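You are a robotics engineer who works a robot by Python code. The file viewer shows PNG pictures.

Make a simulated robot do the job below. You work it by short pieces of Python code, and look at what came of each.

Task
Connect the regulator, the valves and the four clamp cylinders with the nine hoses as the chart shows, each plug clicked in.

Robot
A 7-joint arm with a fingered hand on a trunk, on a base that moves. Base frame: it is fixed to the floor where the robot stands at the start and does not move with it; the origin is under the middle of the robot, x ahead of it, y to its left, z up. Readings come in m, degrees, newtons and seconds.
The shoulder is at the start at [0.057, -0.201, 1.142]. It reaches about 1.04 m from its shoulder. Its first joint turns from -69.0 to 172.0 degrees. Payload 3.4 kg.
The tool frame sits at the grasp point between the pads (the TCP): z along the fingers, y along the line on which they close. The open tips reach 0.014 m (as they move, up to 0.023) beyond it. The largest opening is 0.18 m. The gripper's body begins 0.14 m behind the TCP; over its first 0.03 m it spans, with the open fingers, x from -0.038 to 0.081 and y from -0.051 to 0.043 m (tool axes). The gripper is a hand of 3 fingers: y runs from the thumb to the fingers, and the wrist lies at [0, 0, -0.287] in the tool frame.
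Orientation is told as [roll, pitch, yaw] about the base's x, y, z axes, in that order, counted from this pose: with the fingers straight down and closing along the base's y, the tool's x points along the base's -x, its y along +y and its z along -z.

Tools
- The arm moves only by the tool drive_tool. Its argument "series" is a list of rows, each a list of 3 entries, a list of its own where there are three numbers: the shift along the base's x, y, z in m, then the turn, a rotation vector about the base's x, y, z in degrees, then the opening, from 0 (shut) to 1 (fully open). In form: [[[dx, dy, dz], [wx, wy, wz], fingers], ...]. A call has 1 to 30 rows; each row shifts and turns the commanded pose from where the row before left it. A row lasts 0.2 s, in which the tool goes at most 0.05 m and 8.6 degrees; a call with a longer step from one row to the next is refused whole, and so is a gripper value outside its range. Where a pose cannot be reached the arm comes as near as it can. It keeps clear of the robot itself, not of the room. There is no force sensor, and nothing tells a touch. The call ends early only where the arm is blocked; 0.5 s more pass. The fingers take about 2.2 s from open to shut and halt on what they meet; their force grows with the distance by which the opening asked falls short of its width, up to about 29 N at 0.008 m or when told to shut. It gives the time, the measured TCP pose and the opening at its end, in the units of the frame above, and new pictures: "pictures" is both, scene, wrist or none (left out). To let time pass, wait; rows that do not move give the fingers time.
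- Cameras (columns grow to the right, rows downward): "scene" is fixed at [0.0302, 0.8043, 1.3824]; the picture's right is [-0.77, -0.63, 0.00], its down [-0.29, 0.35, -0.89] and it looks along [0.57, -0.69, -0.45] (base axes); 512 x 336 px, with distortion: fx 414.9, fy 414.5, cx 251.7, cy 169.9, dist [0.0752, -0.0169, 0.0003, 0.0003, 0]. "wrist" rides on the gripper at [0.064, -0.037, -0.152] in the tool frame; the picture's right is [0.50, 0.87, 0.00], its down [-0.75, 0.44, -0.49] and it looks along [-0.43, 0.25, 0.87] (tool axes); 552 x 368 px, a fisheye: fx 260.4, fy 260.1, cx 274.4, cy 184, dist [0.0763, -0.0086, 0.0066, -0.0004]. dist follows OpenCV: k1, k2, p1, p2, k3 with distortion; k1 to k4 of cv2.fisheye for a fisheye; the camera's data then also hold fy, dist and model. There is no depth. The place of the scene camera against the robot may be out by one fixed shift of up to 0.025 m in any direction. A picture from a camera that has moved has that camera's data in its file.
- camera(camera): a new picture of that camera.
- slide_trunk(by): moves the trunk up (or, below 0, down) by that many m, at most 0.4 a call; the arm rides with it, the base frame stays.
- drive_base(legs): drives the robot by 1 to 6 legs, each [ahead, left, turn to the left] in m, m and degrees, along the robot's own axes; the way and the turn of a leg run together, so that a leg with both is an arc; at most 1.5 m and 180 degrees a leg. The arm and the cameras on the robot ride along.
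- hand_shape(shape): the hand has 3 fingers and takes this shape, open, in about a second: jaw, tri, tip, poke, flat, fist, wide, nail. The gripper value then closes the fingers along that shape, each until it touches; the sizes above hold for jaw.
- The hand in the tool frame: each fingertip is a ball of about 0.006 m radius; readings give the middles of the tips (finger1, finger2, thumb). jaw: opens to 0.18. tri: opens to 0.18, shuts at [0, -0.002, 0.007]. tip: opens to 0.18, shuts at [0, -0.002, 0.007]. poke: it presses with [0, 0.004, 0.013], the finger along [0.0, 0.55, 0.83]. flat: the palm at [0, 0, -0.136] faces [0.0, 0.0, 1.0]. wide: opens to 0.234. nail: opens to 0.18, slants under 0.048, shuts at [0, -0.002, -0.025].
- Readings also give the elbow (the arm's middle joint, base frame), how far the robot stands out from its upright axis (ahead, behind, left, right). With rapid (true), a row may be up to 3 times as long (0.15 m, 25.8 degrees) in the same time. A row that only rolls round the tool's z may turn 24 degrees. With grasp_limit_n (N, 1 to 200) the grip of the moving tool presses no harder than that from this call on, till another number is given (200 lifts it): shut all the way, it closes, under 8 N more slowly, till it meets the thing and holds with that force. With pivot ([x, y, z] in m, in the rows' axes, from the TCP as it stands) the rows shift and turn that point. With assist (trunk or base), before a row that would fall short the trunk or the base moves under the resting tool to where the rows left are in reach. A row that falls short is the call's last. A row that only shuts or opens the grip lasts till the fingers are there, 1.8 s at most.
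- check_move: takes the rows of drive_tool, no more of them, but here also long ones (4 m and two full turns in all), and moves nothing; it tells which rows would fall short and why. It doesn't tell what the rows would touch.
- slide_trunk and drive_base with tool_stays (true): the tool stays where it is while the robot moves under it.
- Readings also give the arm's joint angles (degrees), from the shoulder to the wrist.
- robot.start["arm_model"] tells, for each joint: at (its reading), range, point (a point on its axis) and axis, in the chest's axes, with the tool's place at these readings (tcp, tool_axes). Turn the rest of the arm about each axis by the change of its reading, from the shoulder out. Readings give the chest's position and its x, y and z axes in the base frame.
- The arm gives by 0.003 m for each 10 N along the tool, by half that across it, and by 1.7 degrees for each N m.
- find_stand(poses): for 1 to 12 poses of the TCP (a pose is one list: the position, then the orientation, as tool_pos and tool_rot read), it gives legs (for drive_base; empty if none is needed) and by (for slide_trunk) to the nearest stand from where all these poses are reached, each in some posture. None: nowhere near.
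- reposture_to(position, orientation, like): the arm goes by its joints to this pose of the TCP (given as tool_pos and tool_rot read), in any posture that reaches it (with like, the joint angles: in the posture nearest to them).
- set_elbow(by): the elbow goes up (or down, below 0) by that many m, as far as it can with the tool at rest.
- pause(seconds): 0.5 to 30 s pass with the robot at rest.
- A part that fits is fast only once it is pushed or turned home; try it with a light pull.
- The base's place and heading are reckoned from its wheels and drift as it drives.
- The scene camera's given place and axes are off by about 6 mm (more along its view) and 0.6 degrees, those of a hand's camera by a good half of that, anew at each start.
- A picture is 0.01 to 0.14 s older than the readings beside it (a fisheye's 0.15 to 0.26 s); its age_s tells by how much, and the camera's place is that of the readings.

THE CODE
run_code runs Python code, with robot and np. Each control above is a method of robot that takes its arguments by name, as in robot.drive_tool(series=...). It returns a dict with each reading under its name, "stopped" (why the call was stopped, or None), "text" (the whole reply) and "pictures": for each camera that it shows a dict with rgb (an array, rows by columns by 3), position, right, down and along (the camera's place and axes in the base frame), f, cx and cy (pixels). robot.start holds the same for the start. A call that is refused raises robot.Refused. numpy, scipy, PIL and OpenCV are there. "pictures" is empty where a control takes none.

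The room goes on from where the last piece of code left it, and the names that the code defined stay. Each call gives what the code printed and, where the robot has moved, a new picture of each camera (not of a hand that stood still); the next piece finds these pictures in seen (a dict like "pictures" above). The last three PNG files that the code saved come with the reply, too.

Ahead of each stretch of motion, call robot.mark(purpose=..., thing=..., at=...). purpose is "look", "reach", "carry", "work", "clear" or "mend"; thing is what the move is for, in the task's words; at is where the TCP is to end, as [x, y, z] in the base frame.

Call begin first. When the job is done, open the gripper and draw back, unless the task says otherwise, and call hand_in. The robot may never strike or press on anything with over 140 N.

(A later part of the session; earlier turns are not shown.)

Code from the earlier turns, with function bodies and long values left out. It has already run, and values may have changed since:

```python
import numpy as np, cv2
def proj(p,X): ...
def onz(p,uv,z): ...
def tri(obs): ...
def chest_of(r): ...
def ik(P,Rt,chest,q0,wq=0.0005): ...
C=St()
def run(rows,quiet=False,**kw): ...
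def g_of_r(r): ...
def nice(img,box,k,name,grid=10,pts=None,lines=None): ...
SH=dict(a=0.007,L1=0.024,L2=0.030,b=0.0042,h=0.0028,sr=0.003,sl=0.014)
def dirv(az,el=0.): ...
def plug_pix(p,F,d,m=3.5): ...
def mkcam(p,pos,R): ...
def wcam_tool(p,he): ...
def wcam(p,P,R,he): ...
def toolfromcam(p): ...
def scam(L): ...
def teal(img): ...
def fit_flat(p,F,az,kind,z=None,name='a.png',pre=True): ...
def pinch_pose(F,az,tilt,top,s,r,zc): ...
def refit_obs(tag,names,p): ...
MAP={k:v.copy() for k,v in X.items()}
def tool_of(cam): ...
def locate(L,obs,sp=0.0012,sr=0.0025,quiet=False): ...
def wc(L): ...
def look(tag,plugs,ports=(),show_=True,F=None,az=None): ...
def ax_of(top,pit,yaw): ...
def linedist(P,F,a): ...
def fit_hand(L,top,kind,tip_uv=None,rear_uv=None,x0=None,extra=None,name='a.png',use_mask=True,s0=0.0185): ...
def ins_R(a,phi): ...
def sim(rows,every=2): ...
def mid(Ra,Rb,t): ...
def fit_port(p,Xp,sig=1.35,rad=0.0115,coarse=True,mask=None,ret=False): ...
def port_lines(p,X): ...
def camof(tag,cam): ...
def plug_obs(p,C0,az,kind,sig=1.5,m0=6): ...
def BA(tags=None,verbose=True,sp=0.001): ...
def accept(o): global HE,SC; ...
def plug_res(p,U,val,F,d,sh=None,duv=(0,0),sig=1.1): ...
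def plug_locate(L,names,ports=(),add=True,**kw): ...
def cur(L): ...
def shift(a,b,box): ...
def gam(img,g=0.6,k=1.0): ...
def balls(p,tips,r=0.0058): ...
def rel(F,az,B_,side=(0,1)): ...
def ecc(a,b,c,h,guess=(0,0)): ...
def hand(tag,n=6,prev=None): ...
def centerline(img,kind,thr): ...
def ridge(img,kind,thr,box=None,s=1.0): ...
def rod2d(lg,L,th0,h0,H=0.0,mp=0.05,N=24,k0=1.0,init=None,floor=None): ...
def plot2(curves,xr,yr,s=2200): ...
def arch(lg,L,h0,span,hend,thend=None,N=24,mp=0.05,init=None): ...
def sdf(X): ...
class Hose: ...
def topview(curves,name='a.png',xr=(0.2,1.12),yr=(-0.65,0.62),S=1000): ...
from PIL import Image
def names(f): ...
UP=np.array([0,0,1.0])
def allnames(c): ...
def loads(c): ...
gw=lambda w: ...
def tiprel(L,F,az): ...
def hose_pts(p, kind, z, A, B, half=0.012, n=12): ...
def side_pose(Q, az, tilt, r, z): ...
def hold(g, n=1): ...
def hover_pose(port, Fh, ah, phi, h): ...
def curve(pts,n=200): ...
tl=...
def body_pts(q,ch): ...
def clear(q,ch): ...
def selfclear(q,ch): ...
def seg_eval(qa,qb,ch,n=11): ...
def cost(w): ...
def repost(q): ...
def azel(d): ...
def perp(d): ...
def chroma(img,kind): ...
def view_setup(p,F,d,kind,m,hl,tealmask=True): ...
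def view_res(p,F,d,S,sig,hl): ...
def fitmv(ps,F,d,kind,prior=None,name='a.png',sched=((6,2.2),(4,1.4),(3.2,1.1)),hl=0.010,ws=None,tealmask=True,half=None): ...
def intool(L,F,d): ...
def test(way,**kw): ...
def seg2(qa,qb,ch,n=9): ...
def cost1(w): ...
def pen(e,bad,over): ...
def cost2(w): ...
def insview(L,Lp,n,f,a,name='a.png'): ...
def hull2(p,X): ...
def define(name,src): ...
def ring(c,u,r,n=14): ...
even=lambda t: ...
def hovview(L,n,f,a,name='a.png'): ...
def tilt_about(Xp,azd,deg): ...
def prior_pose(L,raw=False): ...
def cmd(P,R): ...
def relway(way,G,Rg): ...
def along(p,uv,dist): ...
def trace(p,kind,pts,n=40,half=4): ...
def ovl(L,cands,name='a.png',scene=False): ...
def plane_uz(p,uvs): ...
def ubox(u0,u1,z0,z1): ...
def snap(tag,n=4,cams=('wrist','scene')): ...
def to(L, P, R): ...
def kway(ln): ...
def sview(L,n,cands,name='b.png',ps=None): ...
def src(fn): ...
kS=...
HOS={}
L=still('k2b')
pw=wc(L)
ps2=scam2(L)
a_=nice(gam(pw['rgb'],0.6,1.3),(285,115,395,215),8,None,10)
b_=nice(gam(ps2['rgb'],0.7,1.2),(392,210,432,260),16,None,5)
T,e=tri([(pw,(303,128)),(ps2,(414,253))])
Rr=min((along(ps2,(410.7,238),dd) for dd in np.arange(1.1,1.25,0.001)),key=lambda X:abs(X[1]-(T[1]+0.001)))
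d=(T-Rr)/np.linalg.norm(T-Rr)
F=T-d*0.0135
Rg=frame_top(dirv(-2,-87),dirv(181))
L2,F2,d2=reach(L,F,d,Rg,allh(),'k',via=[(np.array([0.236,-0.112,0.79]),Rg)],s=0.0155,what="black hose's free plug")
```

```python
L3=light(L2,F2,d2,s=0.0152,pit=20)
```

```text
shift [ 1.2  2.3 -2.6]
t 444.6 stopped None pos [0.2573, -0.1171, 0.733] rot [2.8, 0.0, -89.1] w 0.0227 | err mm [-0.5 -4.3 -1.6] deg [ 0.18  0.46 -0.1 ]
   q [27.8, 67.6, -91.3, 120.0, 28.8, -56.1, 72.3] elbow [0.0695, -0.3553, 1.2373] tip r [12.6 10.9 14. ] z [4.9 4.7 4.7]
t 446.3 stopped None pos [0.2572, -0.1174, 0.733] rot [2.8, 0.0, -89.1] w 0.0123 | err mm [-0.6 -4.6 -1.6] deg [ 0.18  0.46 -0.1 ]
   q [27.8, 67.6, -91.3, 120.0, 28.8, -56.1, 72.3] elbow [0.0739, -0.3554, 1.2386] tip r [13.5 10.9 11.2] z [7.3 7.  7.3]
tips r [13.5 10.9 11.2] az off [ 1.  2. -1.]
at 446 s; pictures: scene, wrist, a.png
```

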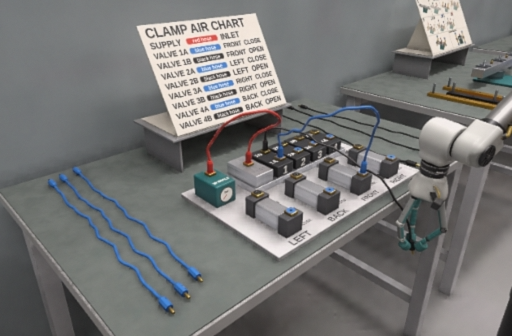

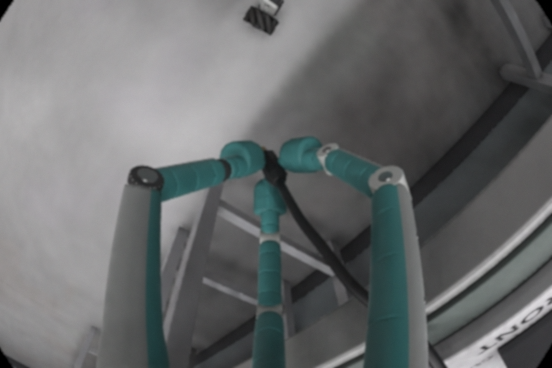

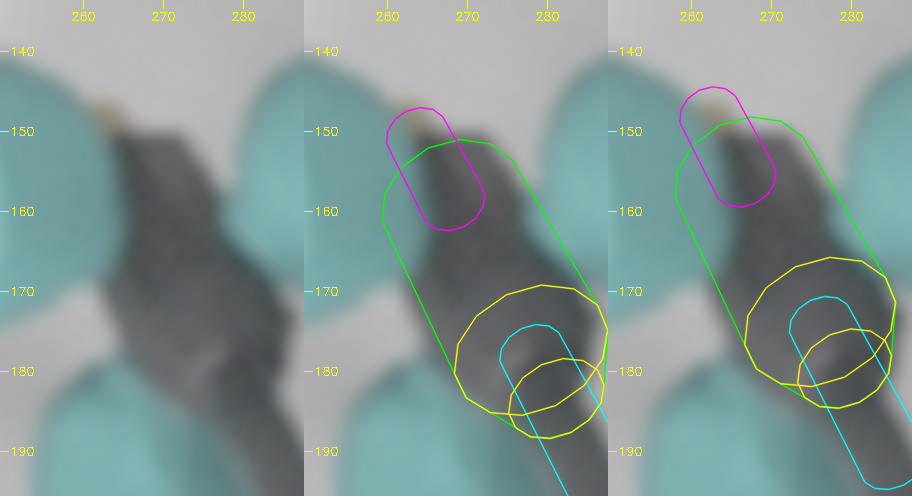

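```python
run(hold(0,2),grasp_limit_n=14); print(spiral())
L4=snap('firm',n=4); ovl2(L4,[fa2(L4,13,14,0),fa2(L4,13,22,0)],k=12,g=0.55,box=(252,138,292,192))
```

```text
t 447.3 stopped None pos [0.2572, -0.1174, 0.7329] rot [2.8, 0.0, -89.1] w 0.0123 | err mm [-0.6 -4.6 -1.7] deg [ 0.18  0.46 -0.1 ]
   q [27.8, 67.6, -91.3, 120.0, 28.8, -56.1, 72.3] elbow [0.0739, -0.3535, 1.2351] tip r [13.5 10.1  9.9] z [7.3 7.2 6.2]
tips r [13.5 10.1  9.9] az off [ 1. -0. -2.]
at 447 s; pictures: scene, wrist, a.png
```

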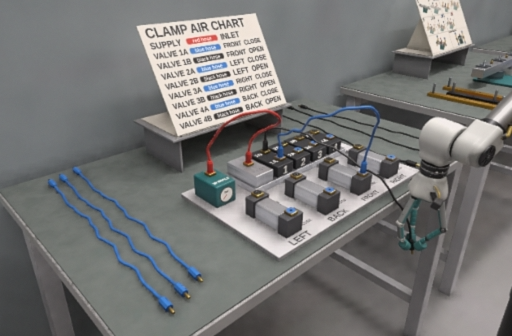

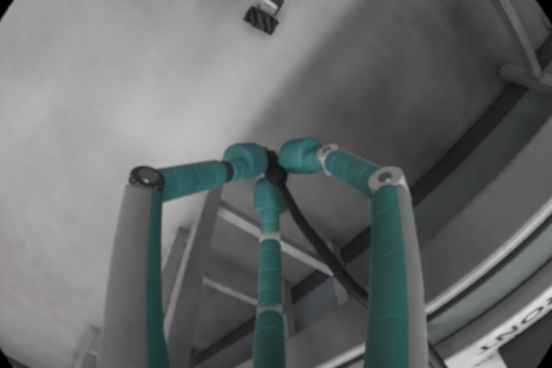

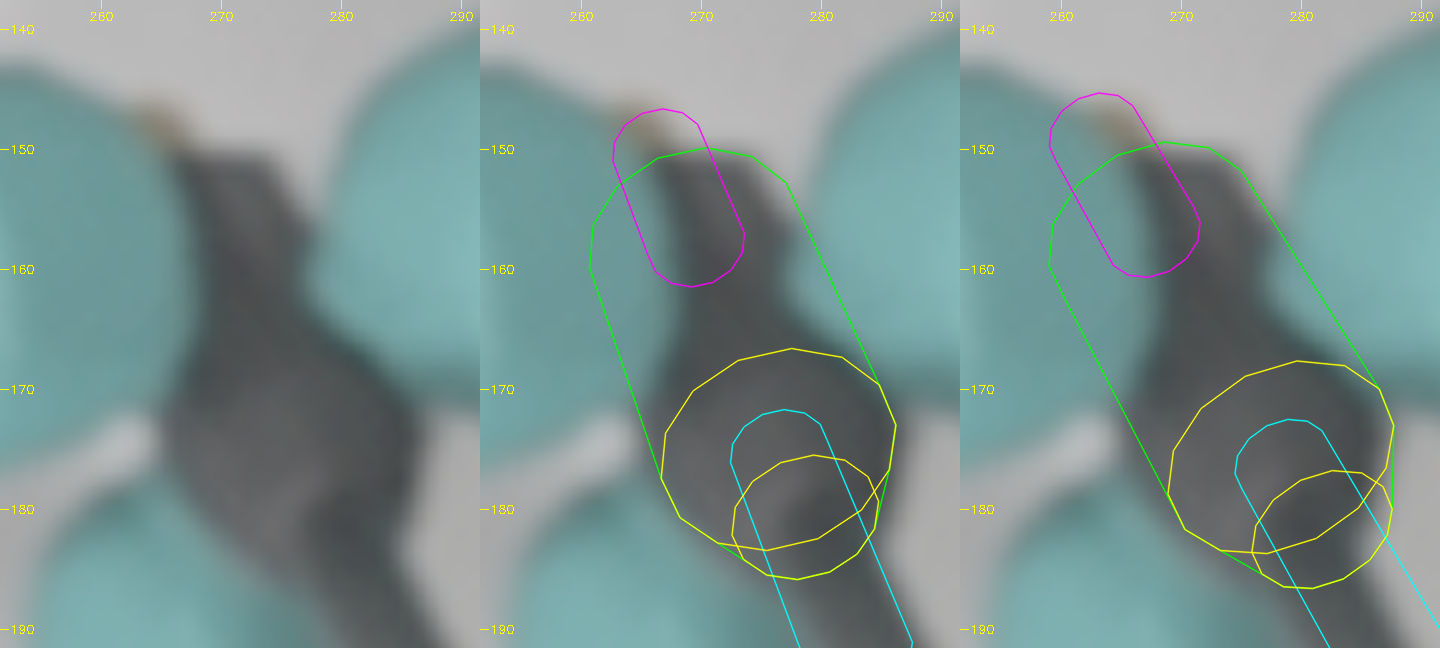

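```python
f,a=edgefit(L4,edges=[(273.5,151.5),(276.5,156),(286,174),(285,182),(265,174),(267,180)],end=(279.5,181.5),tip=(263.5,145.8),x0=(13,16,0))
ovl2(L4,[(f,a)],k=12,g=0.55,box=(252,138,292,192))
W=[([0.245,-0.122,0.80],thR(181,0,3)),([0.25,-0.14,0.91],thR(186,180,6)),([0.31,-0.165,1.0],thR(196,180,6)),([0.42,-0.15,1.02],tl(insR(a,212),180,8)),([0.485,-0.09,0.995],insR(a,224)),hov('FO',f,a,225)]
way=[cmd(np.array(P,float),R)+(0,) for P,R in W]; rows=prep(way,box=4,v=0.04,skip=('K',)); testrows(rows,3)
```

```text
s 13.1 pitch 17.5 yaw 1.2 off [-0.4 -0.2] f [ 1.8 -2.9 19.5] res [-0.6 -0.4  0.1  0.1  0.  -1.1 -1.5 -0.1  0.2  0.1  0.8 -0.7  0.5 -0.6  0.6]
18 every row is in reach
fingertips at the last pose, as now bent (base frame): [[0.49, -0.074, 0.963], [0.503, -0.089, 0.963], [0.487, -0.093, 0.96]]
hose  [126 125 124 122 117 110 100  89  79  74  73  70  66  65  70  70  58  53  52]
solid [ 11  12  14  16  23  32  48  66  81  83  84  91  97 100  92  76  65  57  53]
body  [ 86  87  90  94  95  94  91  92  98 106 116 126 127 118 105  87  74  67  63]
3 [ 0.25 -0.12  0.77] [ 30.  72. -90. 127.  32. -59.  71.] e 0.0 0.0 dq 4 clear -0.011
6 [ 0.25 -0.14  0.88] [ 39.  81. -85. 138.  53. -69.  58.] e 0.1 0.0 dq 9 clear 0.028
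9 [ 0.3  -0.16  0.97] [ 51.  83. -75. 138.  74. -80.  41.] e 0.1 0.0 dq 6 clear 0.066
12 [ 0.39 -0.16  1.01] [ 56.  81. -70. 131.  77. -77.  23.] e 0.0 0.0 dq 6 clear 0.079
15 [ 0.47 -0.11  0.99] [ 55.  72. -71. 124.  70. -68.  11.] e 0.0 0.0 dq 3 clear 0.059
18 [ 0.49 -0.09  0.97] [ 54.  68. -73. 120.  66. -66.   8.] e 0.0 0.0 dq 0 clear 0.036
at 447 s; pictures: scene, wrist, a.png
```

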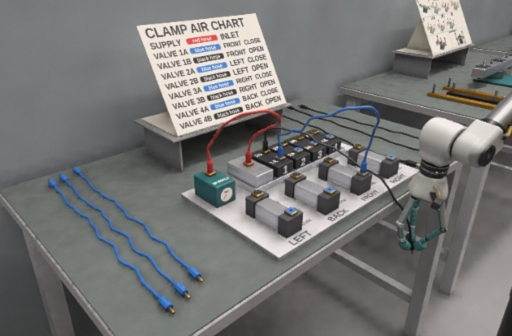

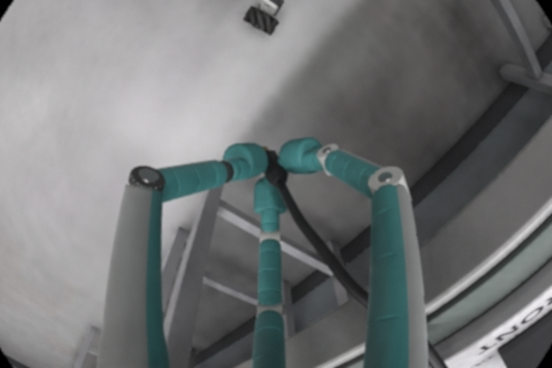

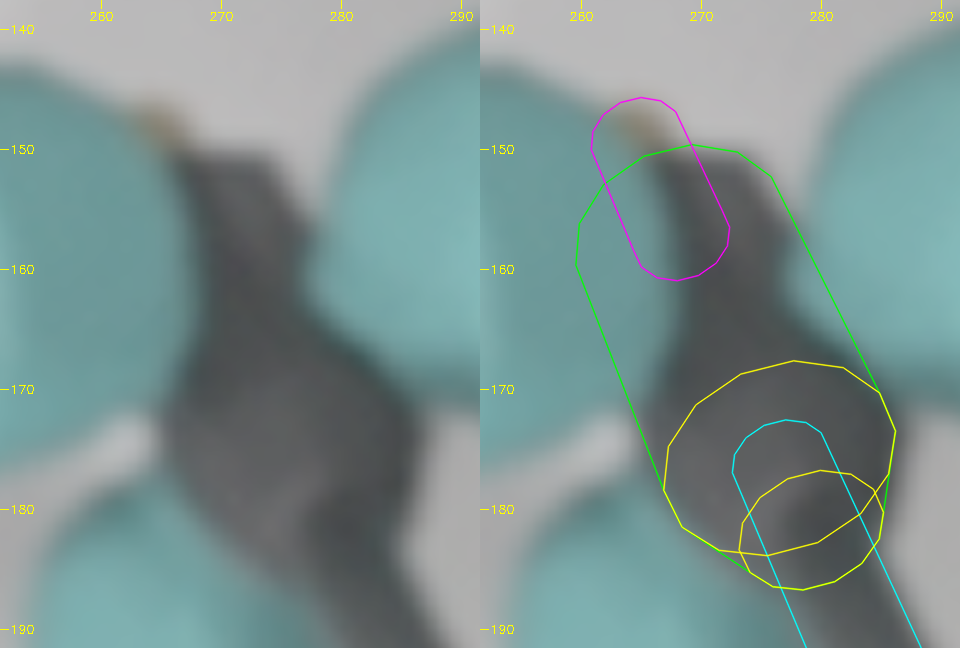

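```python
if carry([W],"black hose's second plug to FRONT OPEN",box=4,v=0.036):
    L=still('hovFO',n=4); aloc(L); print(spiral()); hovview(L,'FO',f,a); ovl2(L,[(f,a)],name='b.png',k=12,g=0.55,box=(252,138,292,192))
```

```text
t 452.2 stopped None pos [0.4927, -0.0867, 0.9686] rot [17.2, -1.0, -45.5] w 0.0118 | err mm [-0.2 -0.8 -0.2] deg [-0.11  0.34 -0.23]
   q [54.6, 68.1, -74.0, 121.3, 66.0, -65.4, 9.0] elbow [0.1338, -0.358, 1.3] tip r [13.5 10.   7.7] z [7.3 6.3 6.6]
19 tips r [13.5 10.   7.7] az off [ 1. -7.  3.]
located [ 0.4954 -0.0809  0.9686] vs prior [ 1.3  0.  -0.6] {'LO': 0.2, 'BO': 0.1, 'FO': 0.3, 'RC': 0.2, 'RO': 0.1, '3A': 0.5, '3B': 0.4, '4B': 0.2}
tips r [13.5 10.   7.7] az off [ 1. -7.  3.]
at 452 s; pictures: scene, wrist, a.png, b.png
```

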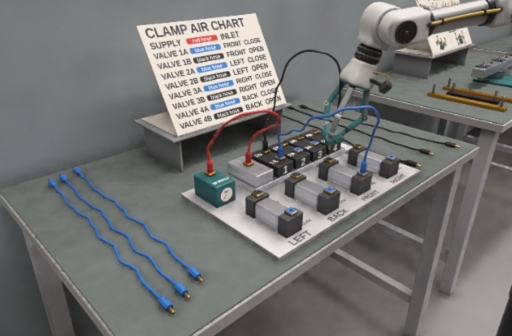

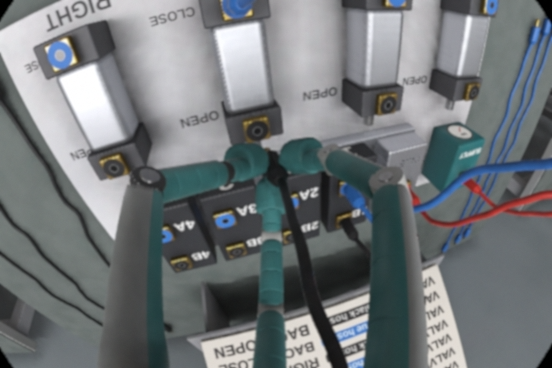

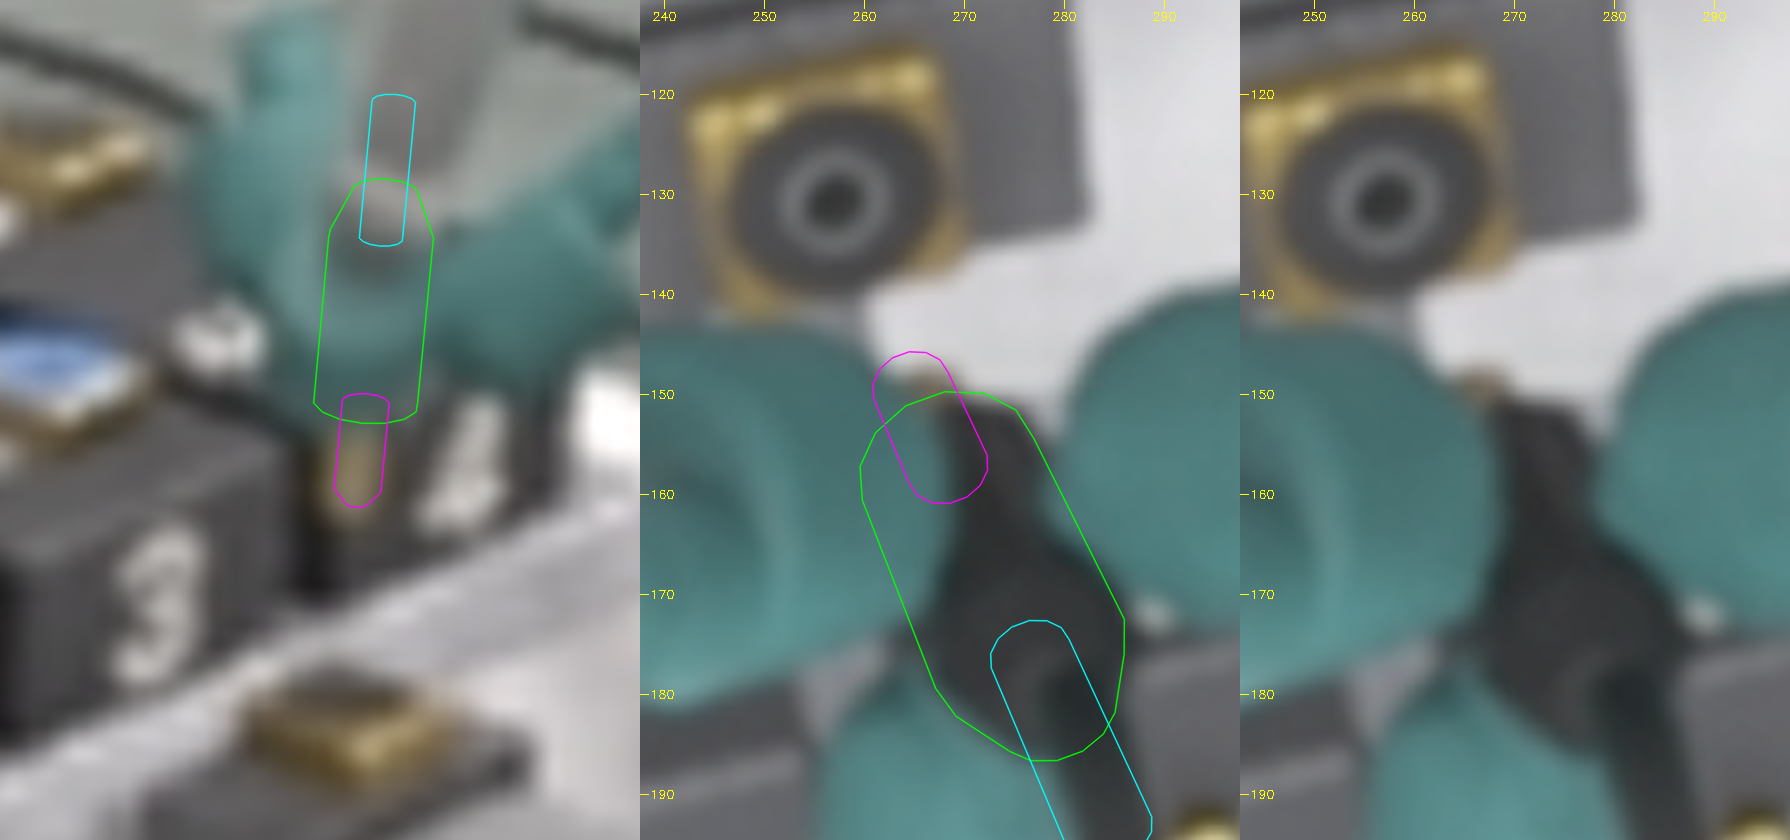

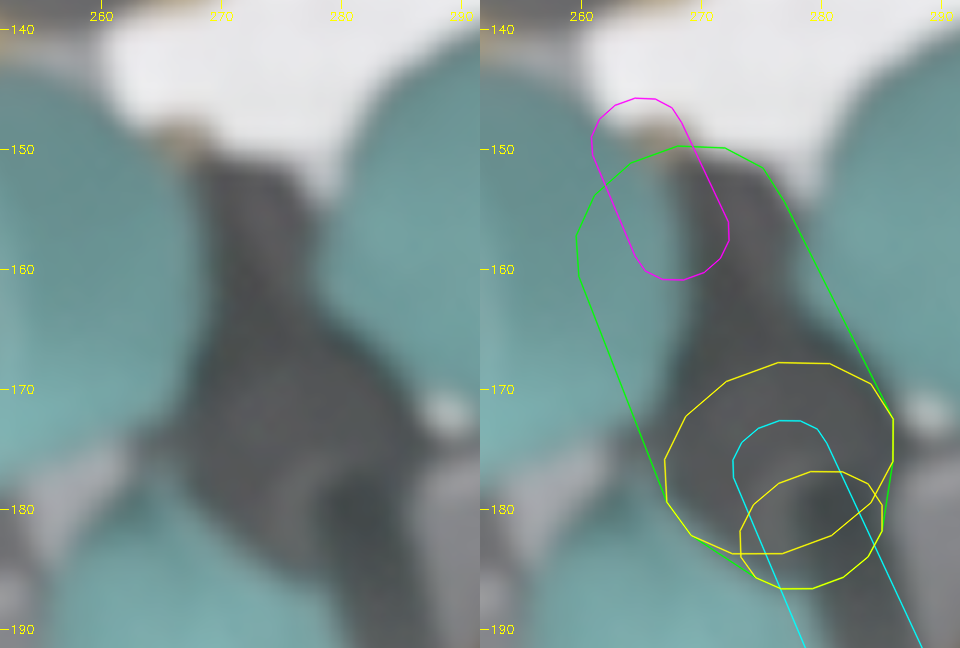

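```python
f1,a1=edgefit(L,edges=[(276,152.5),(278,157),(286,173),(266.5,173),(268,180)],end=(280.5,180.5),tip=(265.7,147.3),x0=(13,16,0))
ovl2(L,[(f1,a1)],k=12,g=0.5,gain=1.5,box=(252,138,292,192)); sview(L,'FO',[(f1,a1)])
X=port_seen(L,'FO'); print(X-MAP['FO']); Pt,Rt=cur(L); print(Pt+Rt@(f1+a1*SH['sl'])-X,azel(Rt@a1))
```

```text
s 14.3 pitch 14.7 yaw -0.6 off [-0.5 -0.3] f [ 1.3 -1.1 20.9] res [-0.8 -0.6 -0.1 -0.1  0.4 -0.7 -1.9 -1.3 -0.7  1.2 -1.2  0.5 -0.7  0.5]
[ 0.00010587 -0.00022937  0.        ]
[0.00400094 0.00104235 0.025834  ] (np.float64(9.007520666947078), np.float64(-86.94041009123188))
at 452 s; pictures: a.png, b.png
```

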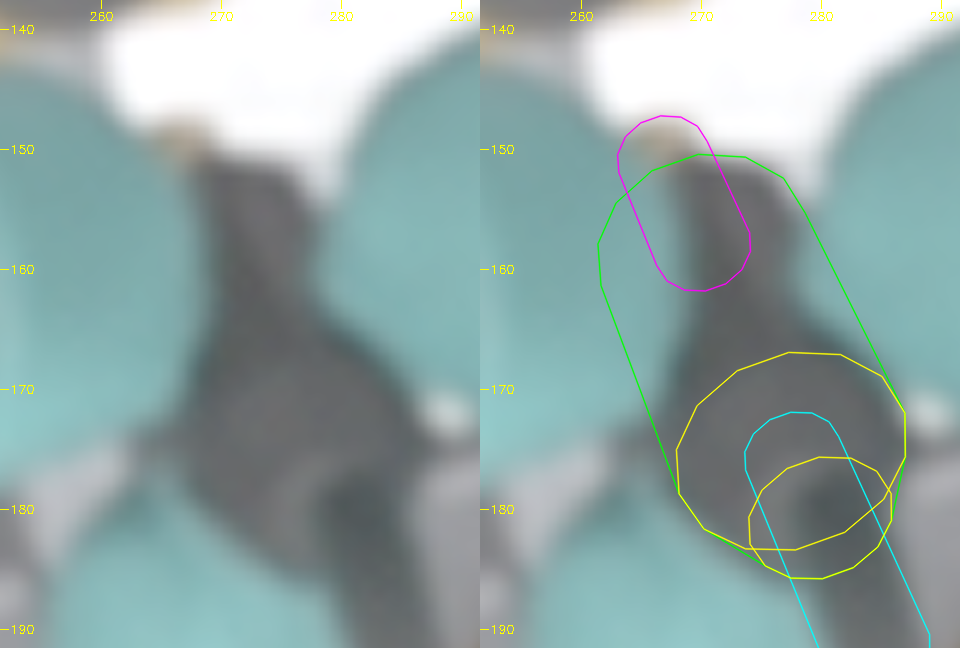

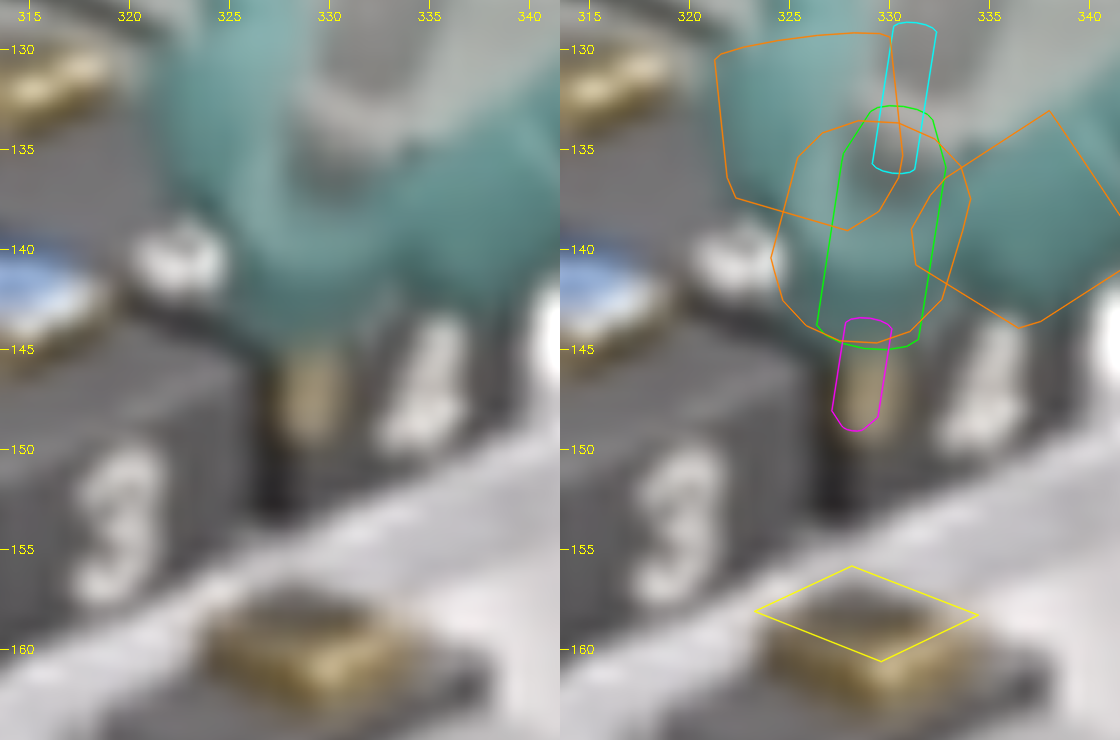

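```python
f1,a1=edgefit(L,edges=[(276,152.5),(286,173),(266.5,173),(268,180)],end=(280.5,180.8),tip=(265.7,147.4),stip=(328.6,149.1),x0=(14,16,0))
enter(L,'FO',f1,a1,X,"black hose plug into FRONT OPEN")
```

```text
s 14.0 pitch 14.7 yaw -0.3 off [-0.4 -0.3] f [ 1.5 -1.1 20.6] res [-0.7 -0.6 -0.  -0.1  0.  -0.8 -1.5 -0.6  1.2 -1.   0.4 -0.3  0.1 -0.7 -0.4]
t 453.5 stopped None pos [0.4885, -0.088, 0.9464] rot [14.9, 0.5, -45.5] w 0.0117 | err mm [-2.2 -1.3 -1.5] deg [-0.03  0.24 -0.23]
   q [53.9, 66.3, -74.7, 118.4, 67.2, -66.1, 7.6] elbow [0.1435, -0.3519, 1.2928] tip r [13.7 10.   7.7] z [6.7 6.3 6.6]
located [ 0.4916 -0.0807  0.9487] vs prior [1.9 1.8 0.7] {'LC': 0.1, 'LO': 0.2, 'BO': 0.2, 'RC': 0.1, 'RO': 0.1, '3A': 0.4, '3B': 0.3, '4B': 0.1}
above: tip rel port [-1.6  1.2  6. ] lean 0.4
t 454.6 stopped None pos [0.4901, -0.0885, 0.9358] rot [15.0, 0.4, -45.5] w 0.0119 | err mm [-2.2 -0.6  1.9] deg [-0.04  0.1  -0.24]
   q [53.0, 65.6, -75.0, 117.2, 66.2, -65.1, 7.3] elbow [0.1443, -0.3456, 1.2865] tip r [13.7 10.   7.7] z [6.7 6.3 6.6]
tips r [13.7 10.   7.7] az off [ 2. -7.  3.] | err change [0.  0.7 3.4]
located [ 0.4932 -0.0819  0.9379] vs prior [1.3 0.6 2.2] {'LC': 0.1, 'BO': 0.3, 'RC': 0.1, 'RO': 0.2, '3A': 0.4, '3B': 0.2, '4B': 0.2}
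tip rel port [ 0.1  0.  -4.7]
at 455 s; pictures: scene, wrist, a.png, b.png
```

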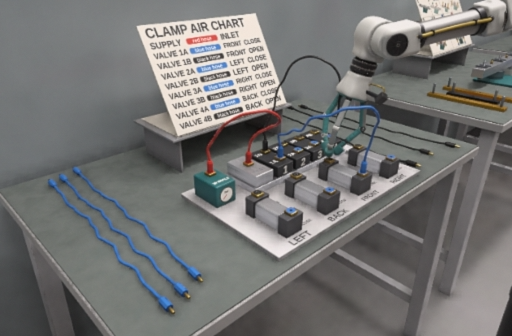

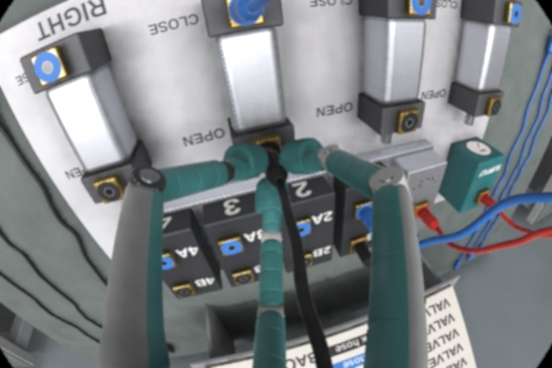

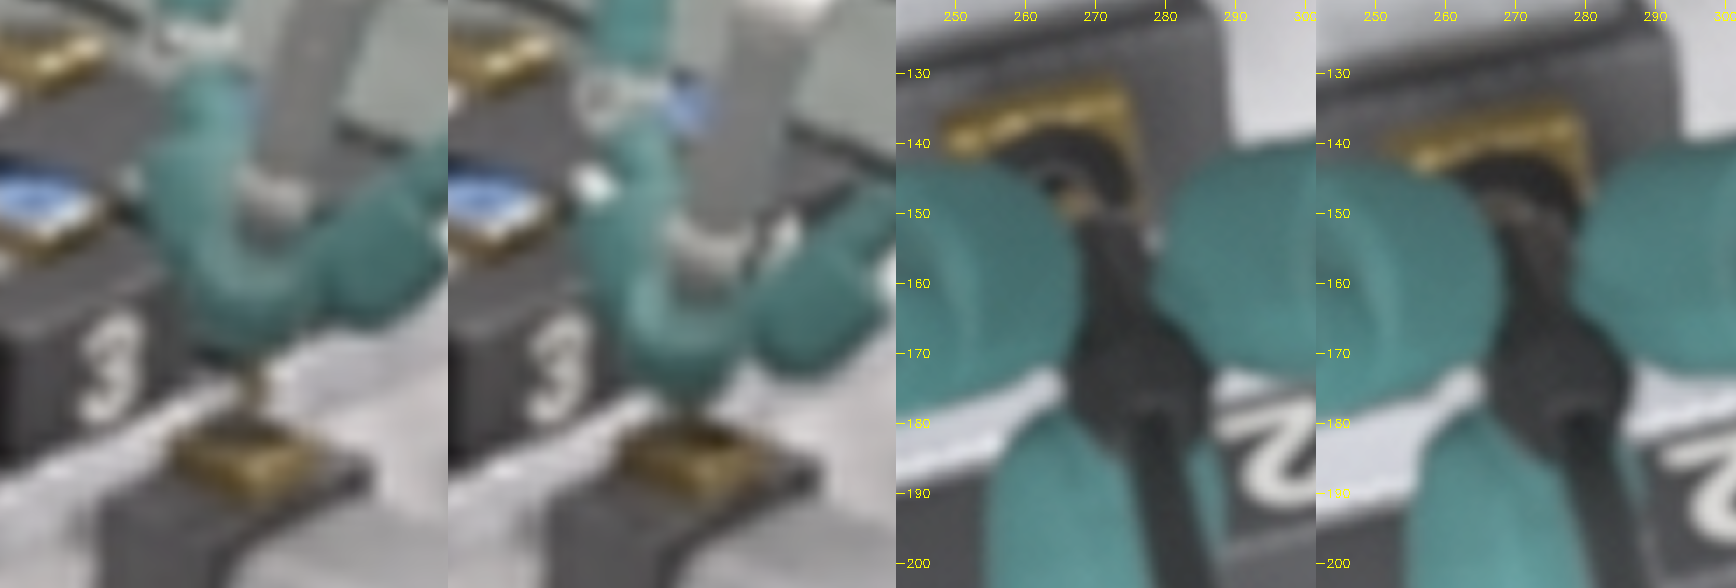

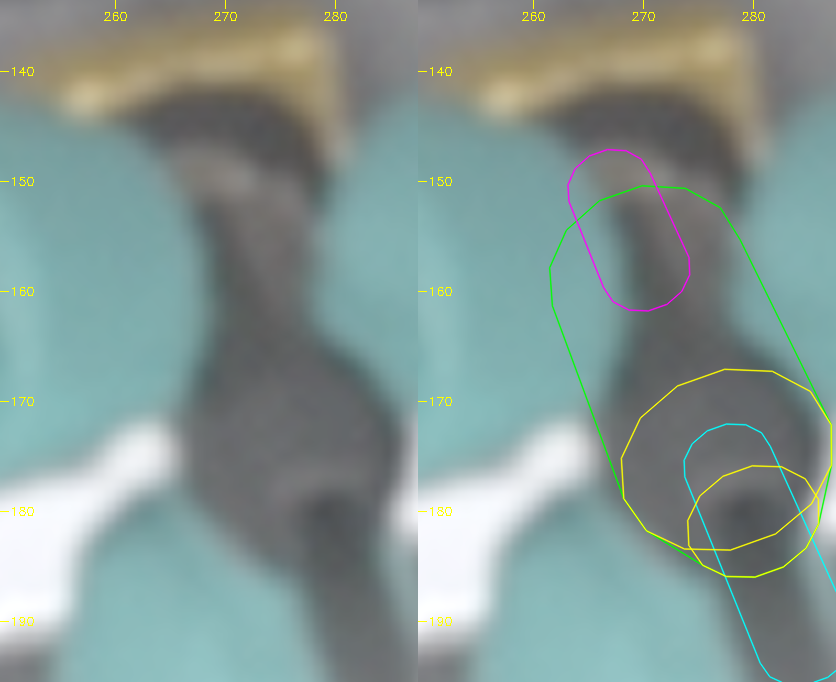

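```python
press2(extra=0.009,pull=0.004,lim=16,wig=0)
```

```text
t 455.9 stopped None pos [0.4913, -0.0884, 0.9264] rot [15.2, 0.3, -45.2] w 0.0135 | err mm [-1.  -0.5  7.5] deg [ 0.03 -0.11  0.06]
   q [52.1, 65.0, -75.3, 115.9, 65.4, -64.0, 6.8] elbow [0.1432, -0.3491, 1.2827] tip r [13.3 10.   7.7] z [5.6 6.3 4.5]
pressed by [1.2 0.8 9. ] z 0.9264
tips r [13.3 10.   7.7] az off [ 5. -7.  3.] | pressed by [1.2 0.8 9. ] z 0.9264
t 457.5 stopped None pos [0.4914, -0.0901, 0.9277] rot [14.6, 0.4, -45.4] w 0.0121 | err mm [-0.9 -2.2 -5.2] deg [-0.32  0.39 -0.13]
   q [52.4, 65.3, -75.1, 116.6, 65.8, -64.9, 7.1] elbow [0.1426, -0.348, 1.2875] tip r [13.1  9.4  8.5] z [6.5 6.9 6.2]
tips r [13.1  9.4  8.5] az off [ 5. -9. -3.] | pulled by [ 1.3 -0.9 -3.7] hand rose 1.3 of 14.0 z 0.9286 tip rel port [  0.3  -0.9 -14.1]
at 457 s; pictures: scene, wrist, a.png, b.png
```

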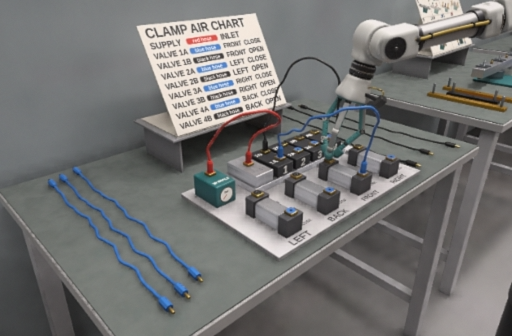

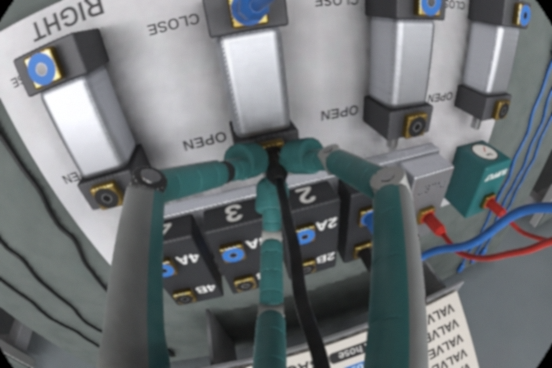

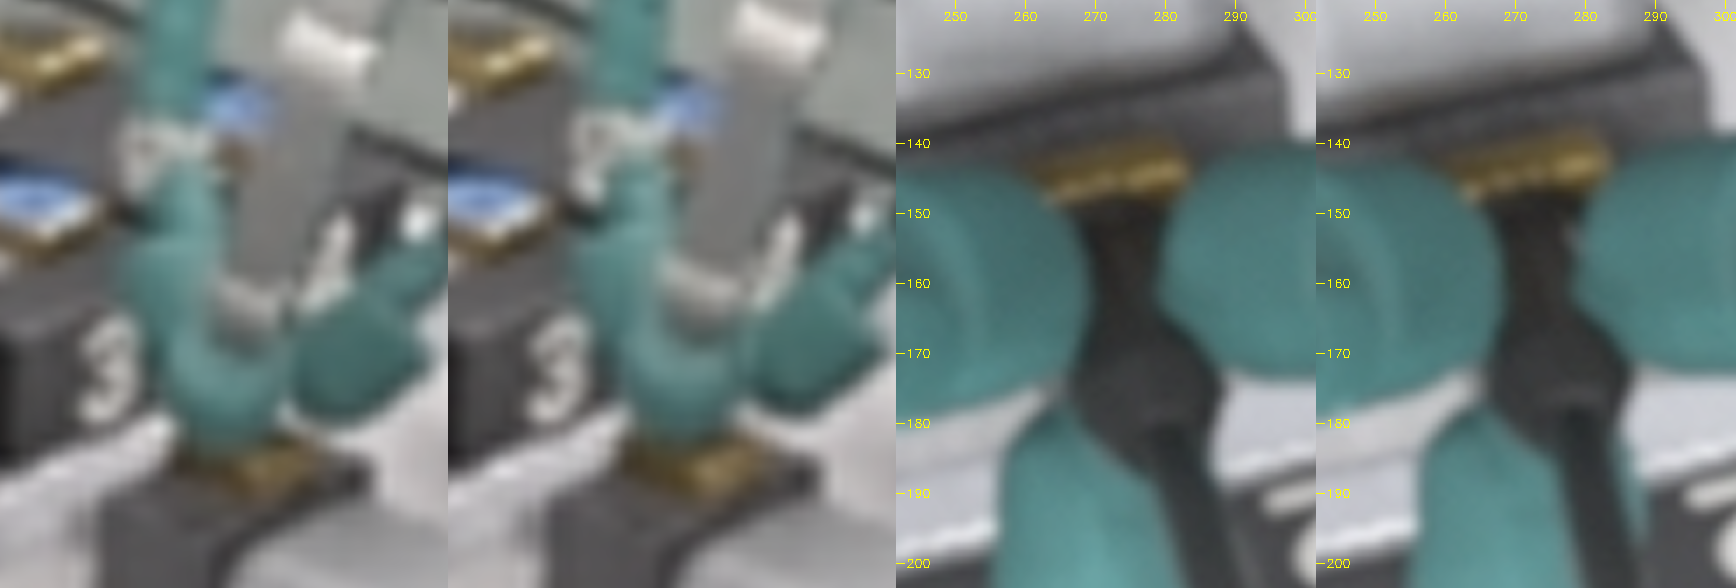

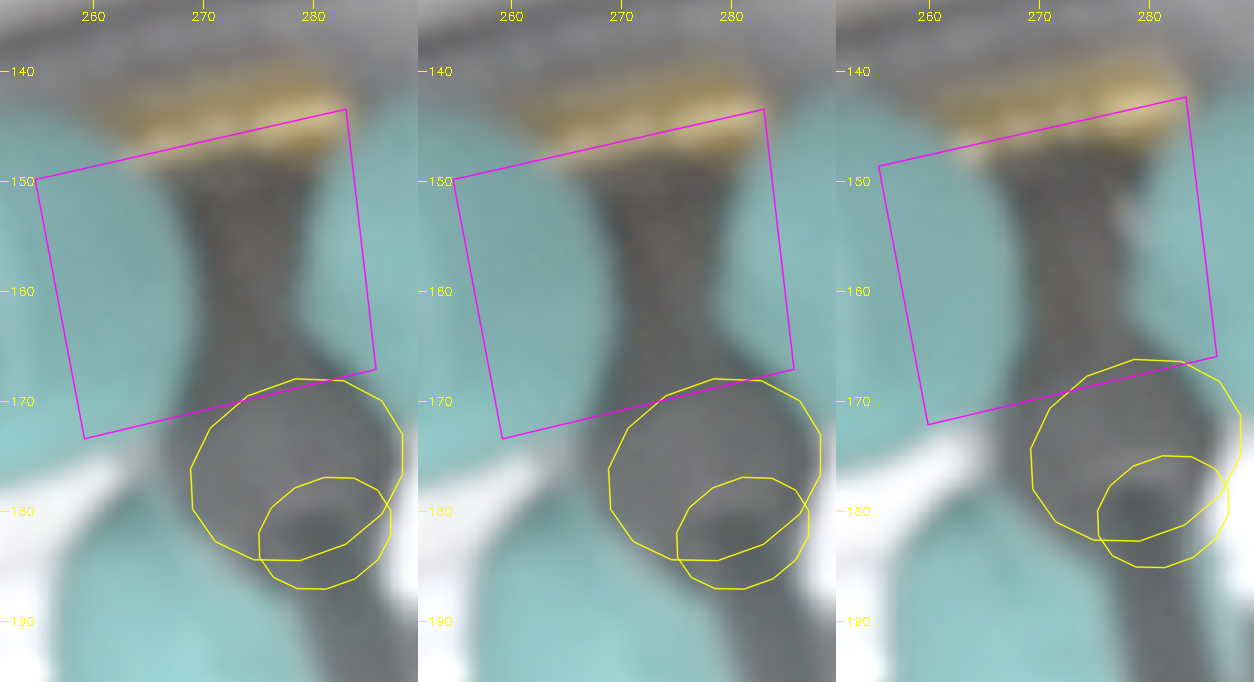

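```python
LL=INS['LL']; pw=wc(LL); ps=scam(LL)
nice(gam(ps['rgb'],0.75,1.1),(195,40,415,230),6,'a.png',20)
for ln in (0,4,6,8):
    R=thR(202,37,ln); P,R=cmd(np.array([0.536,0.403,0.855]),R); q,e1,e2=ik(P,R,chest_of(C.r),np.array([90,10,-80,40,70,-80,60.])); print(ln,q.round(0),round(e1*1e3,1),round(e2,1))
    print(robot.check_move(series=longrows([cmd(np.array([0.42,-0.12,1.12]),thR(215))+(0.2,),cmd(np.array([0.40,0.15,1.16]),thR(205))+(0.2,),(P+UP*0.04,R,0.2),(P,R,0.2)]))['text'][:250])
```

```text
0 [ 65. -15. -95.  51.  69. -77.  47.] 0.1 0.0
every row is in reach
fingertips at the last pose, as now bent (base frame): [[0.535, 0.409, 0.847], [0.541, 0.391, 0.846], [0.526, 0.393, 0.847]]
4 [ 65. -10. -96.  60.  66. -74.  52.] 0.1 0.0
every row is in reach
fingertips at the last pose, as now bent (base frame): [[0.536, 0.409, 0.848], [0.542, 0.391, 0.846], [0.526, 0.393, 0.846]]
6 [ 64.  -8. -97.  63.  64. -72.  54.] 0.1 0.0
every row is in reach
fingertips at the last pose, as now bent (base frame): [[0.536, 0.409, 0.848], [0.542, 0.391, 0.846], [0.526, 0.394, 0.846]]
8 [ 64.  -7. -97.  66.  62. -71.  57.] 0.2 0.0
every row is in reach
fingertips at the last pose, as now bent (base frame): [[0.536, 0.409, 0.848], [0.542, 0.392, 0.846], [0.526, 0.394, 0.846]]
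at 457 s; pictures: scene, wrist, a.png
```

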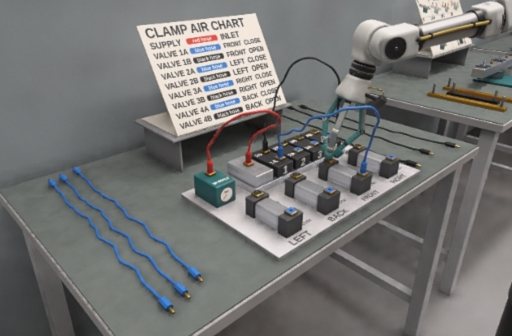

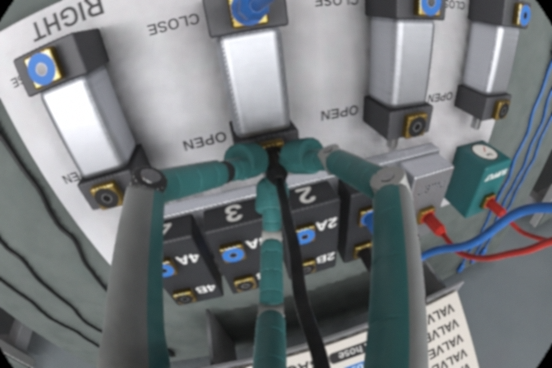

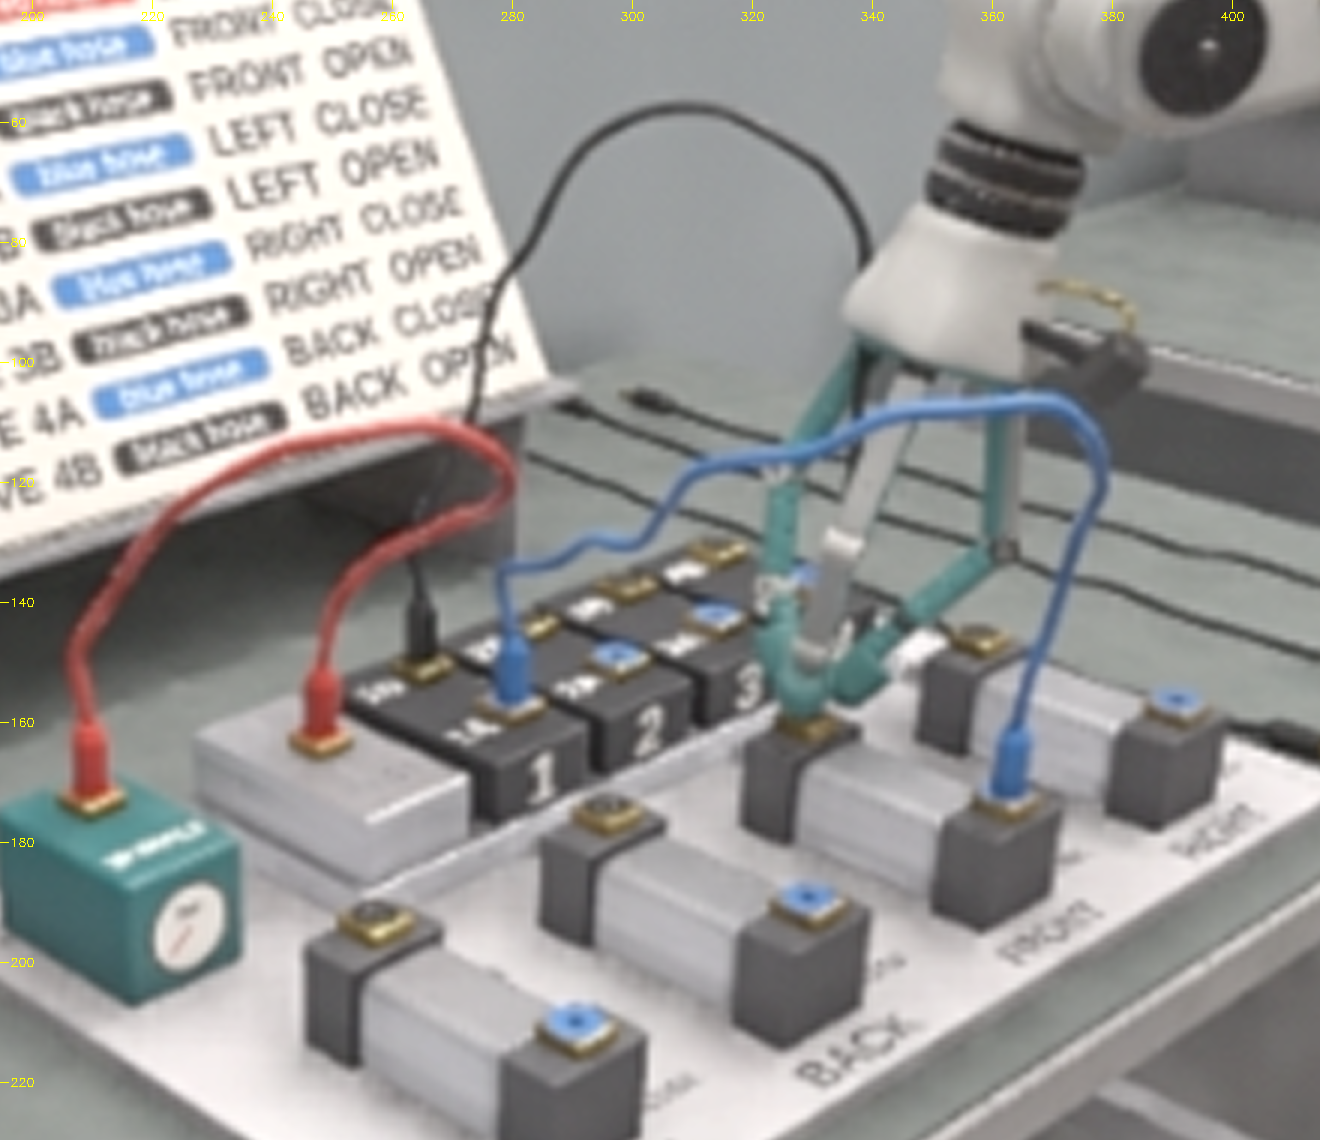

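```python
del HOS['K']
letgo('k'); g=g_of_r(0.022)
Pt,Rt=uncmd(C.cp,C.cR)
way=[cmd(np.array(P),R)+(g,) for P,R in [(Pt+dirv(225)*0.008+UP*0.015,Rt),(Pt+dirv(228)*0.05+UP*0.05,Rt),([0.425,-0.15,1.04],thR(222,45,8))]]
rows=prep(way,box=2,v=0.028); run(rows)
way=[cmd(np.array(P),R)+(g_,) for P,R,g_ in [([0.39,-0.115,1.135],thR(218),g),([0.385,0.01,1.165],thR(212),g),([0.43,0.2,1.11],thR(206),g_of_r(0.018)),([0.515,0.37,0.97],thR(202,37,3),g_of_r(0.016)),([0.535,0.403,0.895],thR(202,37,3),g_of_r(0.016))]]
rows=prep(way,box=3,v=0.045)
robot.mark(purpose='reach',thing='second blue hose',at=way[-1][0].round(3).tolist())
run(rows); L=still('b2hov'); aloc(L)
```

```text
t 459.2 stopped None pos [0.4898, -0.0901, 0.9288] rot [14.8, 0.5, -45.3] w 0.0324 | err mm [-2.5 -2.2 -0.4] deg [-0.11  0.31 -0.03]
   q [52.3, 65.3, -75.0, 116.6, 65.8, -64.8, 7.1] elbow [0.1426, -0.348, 1.2875] tip r [23.1 21.8 22.1] z [7.4 8.  7.1]
8 every row is in reach
fingertips at the last pose, as now bent (base frame): [[0.418, -0.134, 1.033], [0.444, -0.163, 1.032], [0.407, -0.171, 1.028]]
hose  [61 60 62 61 57 59 65 72 75]
solid [  9  14  30  51  70  87 103 117 121]
body  [ 47  51  63  81 100 117 134 147 150]
t 461.3 stopped None pos [0.4217, -0.1574, 1.0373] rot [7.7, 0.7, -47.9] w 0.0325 | err mm [-2.6 -2.  -1.5] deg [ 0.02  0.4  -0.01]
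   q [58.8, 78.7, -68.0, 128.8, 79.3, -79.2, 7.1] elbow [0.0871, -0.3853, 1.3478] tip r [23.1 21.8 22.1] z [7.4 8.  7.1]
20 every row is in reach
fingertips at the last pose, as now bent (base frame): [[0.535, 0.419, 0.887], [0.55, 0.383, 0.886], [0.512, 0.388, 0.885]]
hose  [ 75  76  77  79  72  56  43  42  51  76 109  96  86  77  77  83  99 124 145 156 160]
solid [121 128 149 184 212 230 239 241 234 222 210 195 174 153 140 139 126  93  63  43  36]
body  [150 151 153 161 167 168 165 164 165 168 180 180 162 143 129 126 127 129 136 142 144]
t 466.5 stopped None pos [0.5338, 0.3971, 0.8919] rot [2.5, 1.0, -68.1] w 0.0203 | err mm [ 0.4 -0.6 -1.9] deg [ 0.06  0.45 -0.2 ]
   q [67.5, -8.2, -93.6, 64.7, 68.0, -78.3, 53.6] elbow [0.3383, 0.0739, 1.2442] tip r [16.7 16.5 16.8] z [6.3 6.6 6.8]
no ports seen
at 466 s; pictures: scene, wrist
```

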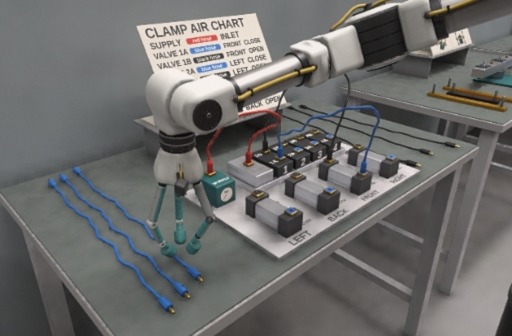

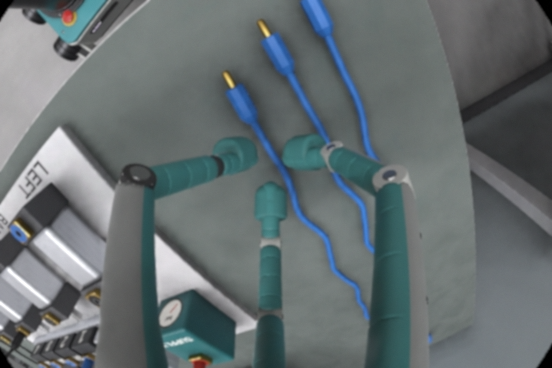

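```python
pw=wc(L); ps2=scam2(L)
F0=onz(pw,(232,88),0.8516)[0]; Fr=onz(pw,(252,119),0.8516)[0]; print(F0,Fr)
flat=lambda F_,d_:np.array([(F_[2]-0.8514)/0.0012,d_[2]/0.05])
F,d=fit2([pw,ps2],F0,F0-Fr,'b',prior=flat,off=[0.02,0.6],ws=[1,0.5],sched=((6,2.2),(4,1.4),(2.8,0.95)))
G0=F-d*0.052; G0[2]=0.8485; u=proj(pw,G0)[0]; print(G0,u)
nice(gam(pw['rgb'],0.8,1.1),(215,60,315,220),6,'b.png',10,pts=[tuple(u)])
```

```text
cap shift [ 0.26 -1.28] rms 0.24
[0.48084104 0.41248259 0.8516    ] [0.50848205 0.40844342 0.8516    ]
F [0.4812 0.4134 0.8521] az,el [167.9   2.7] sd [0.1 0.2 0.8] [0.4 1.2] rad/off [ 0.13 -0.    0.    0.02 -0.2   0.06] cost 33
[0.5320093  0.40256602 0.8485    ] [265.38260193 144.20863593]
at 466 s; pictures: a.png, b.png
```

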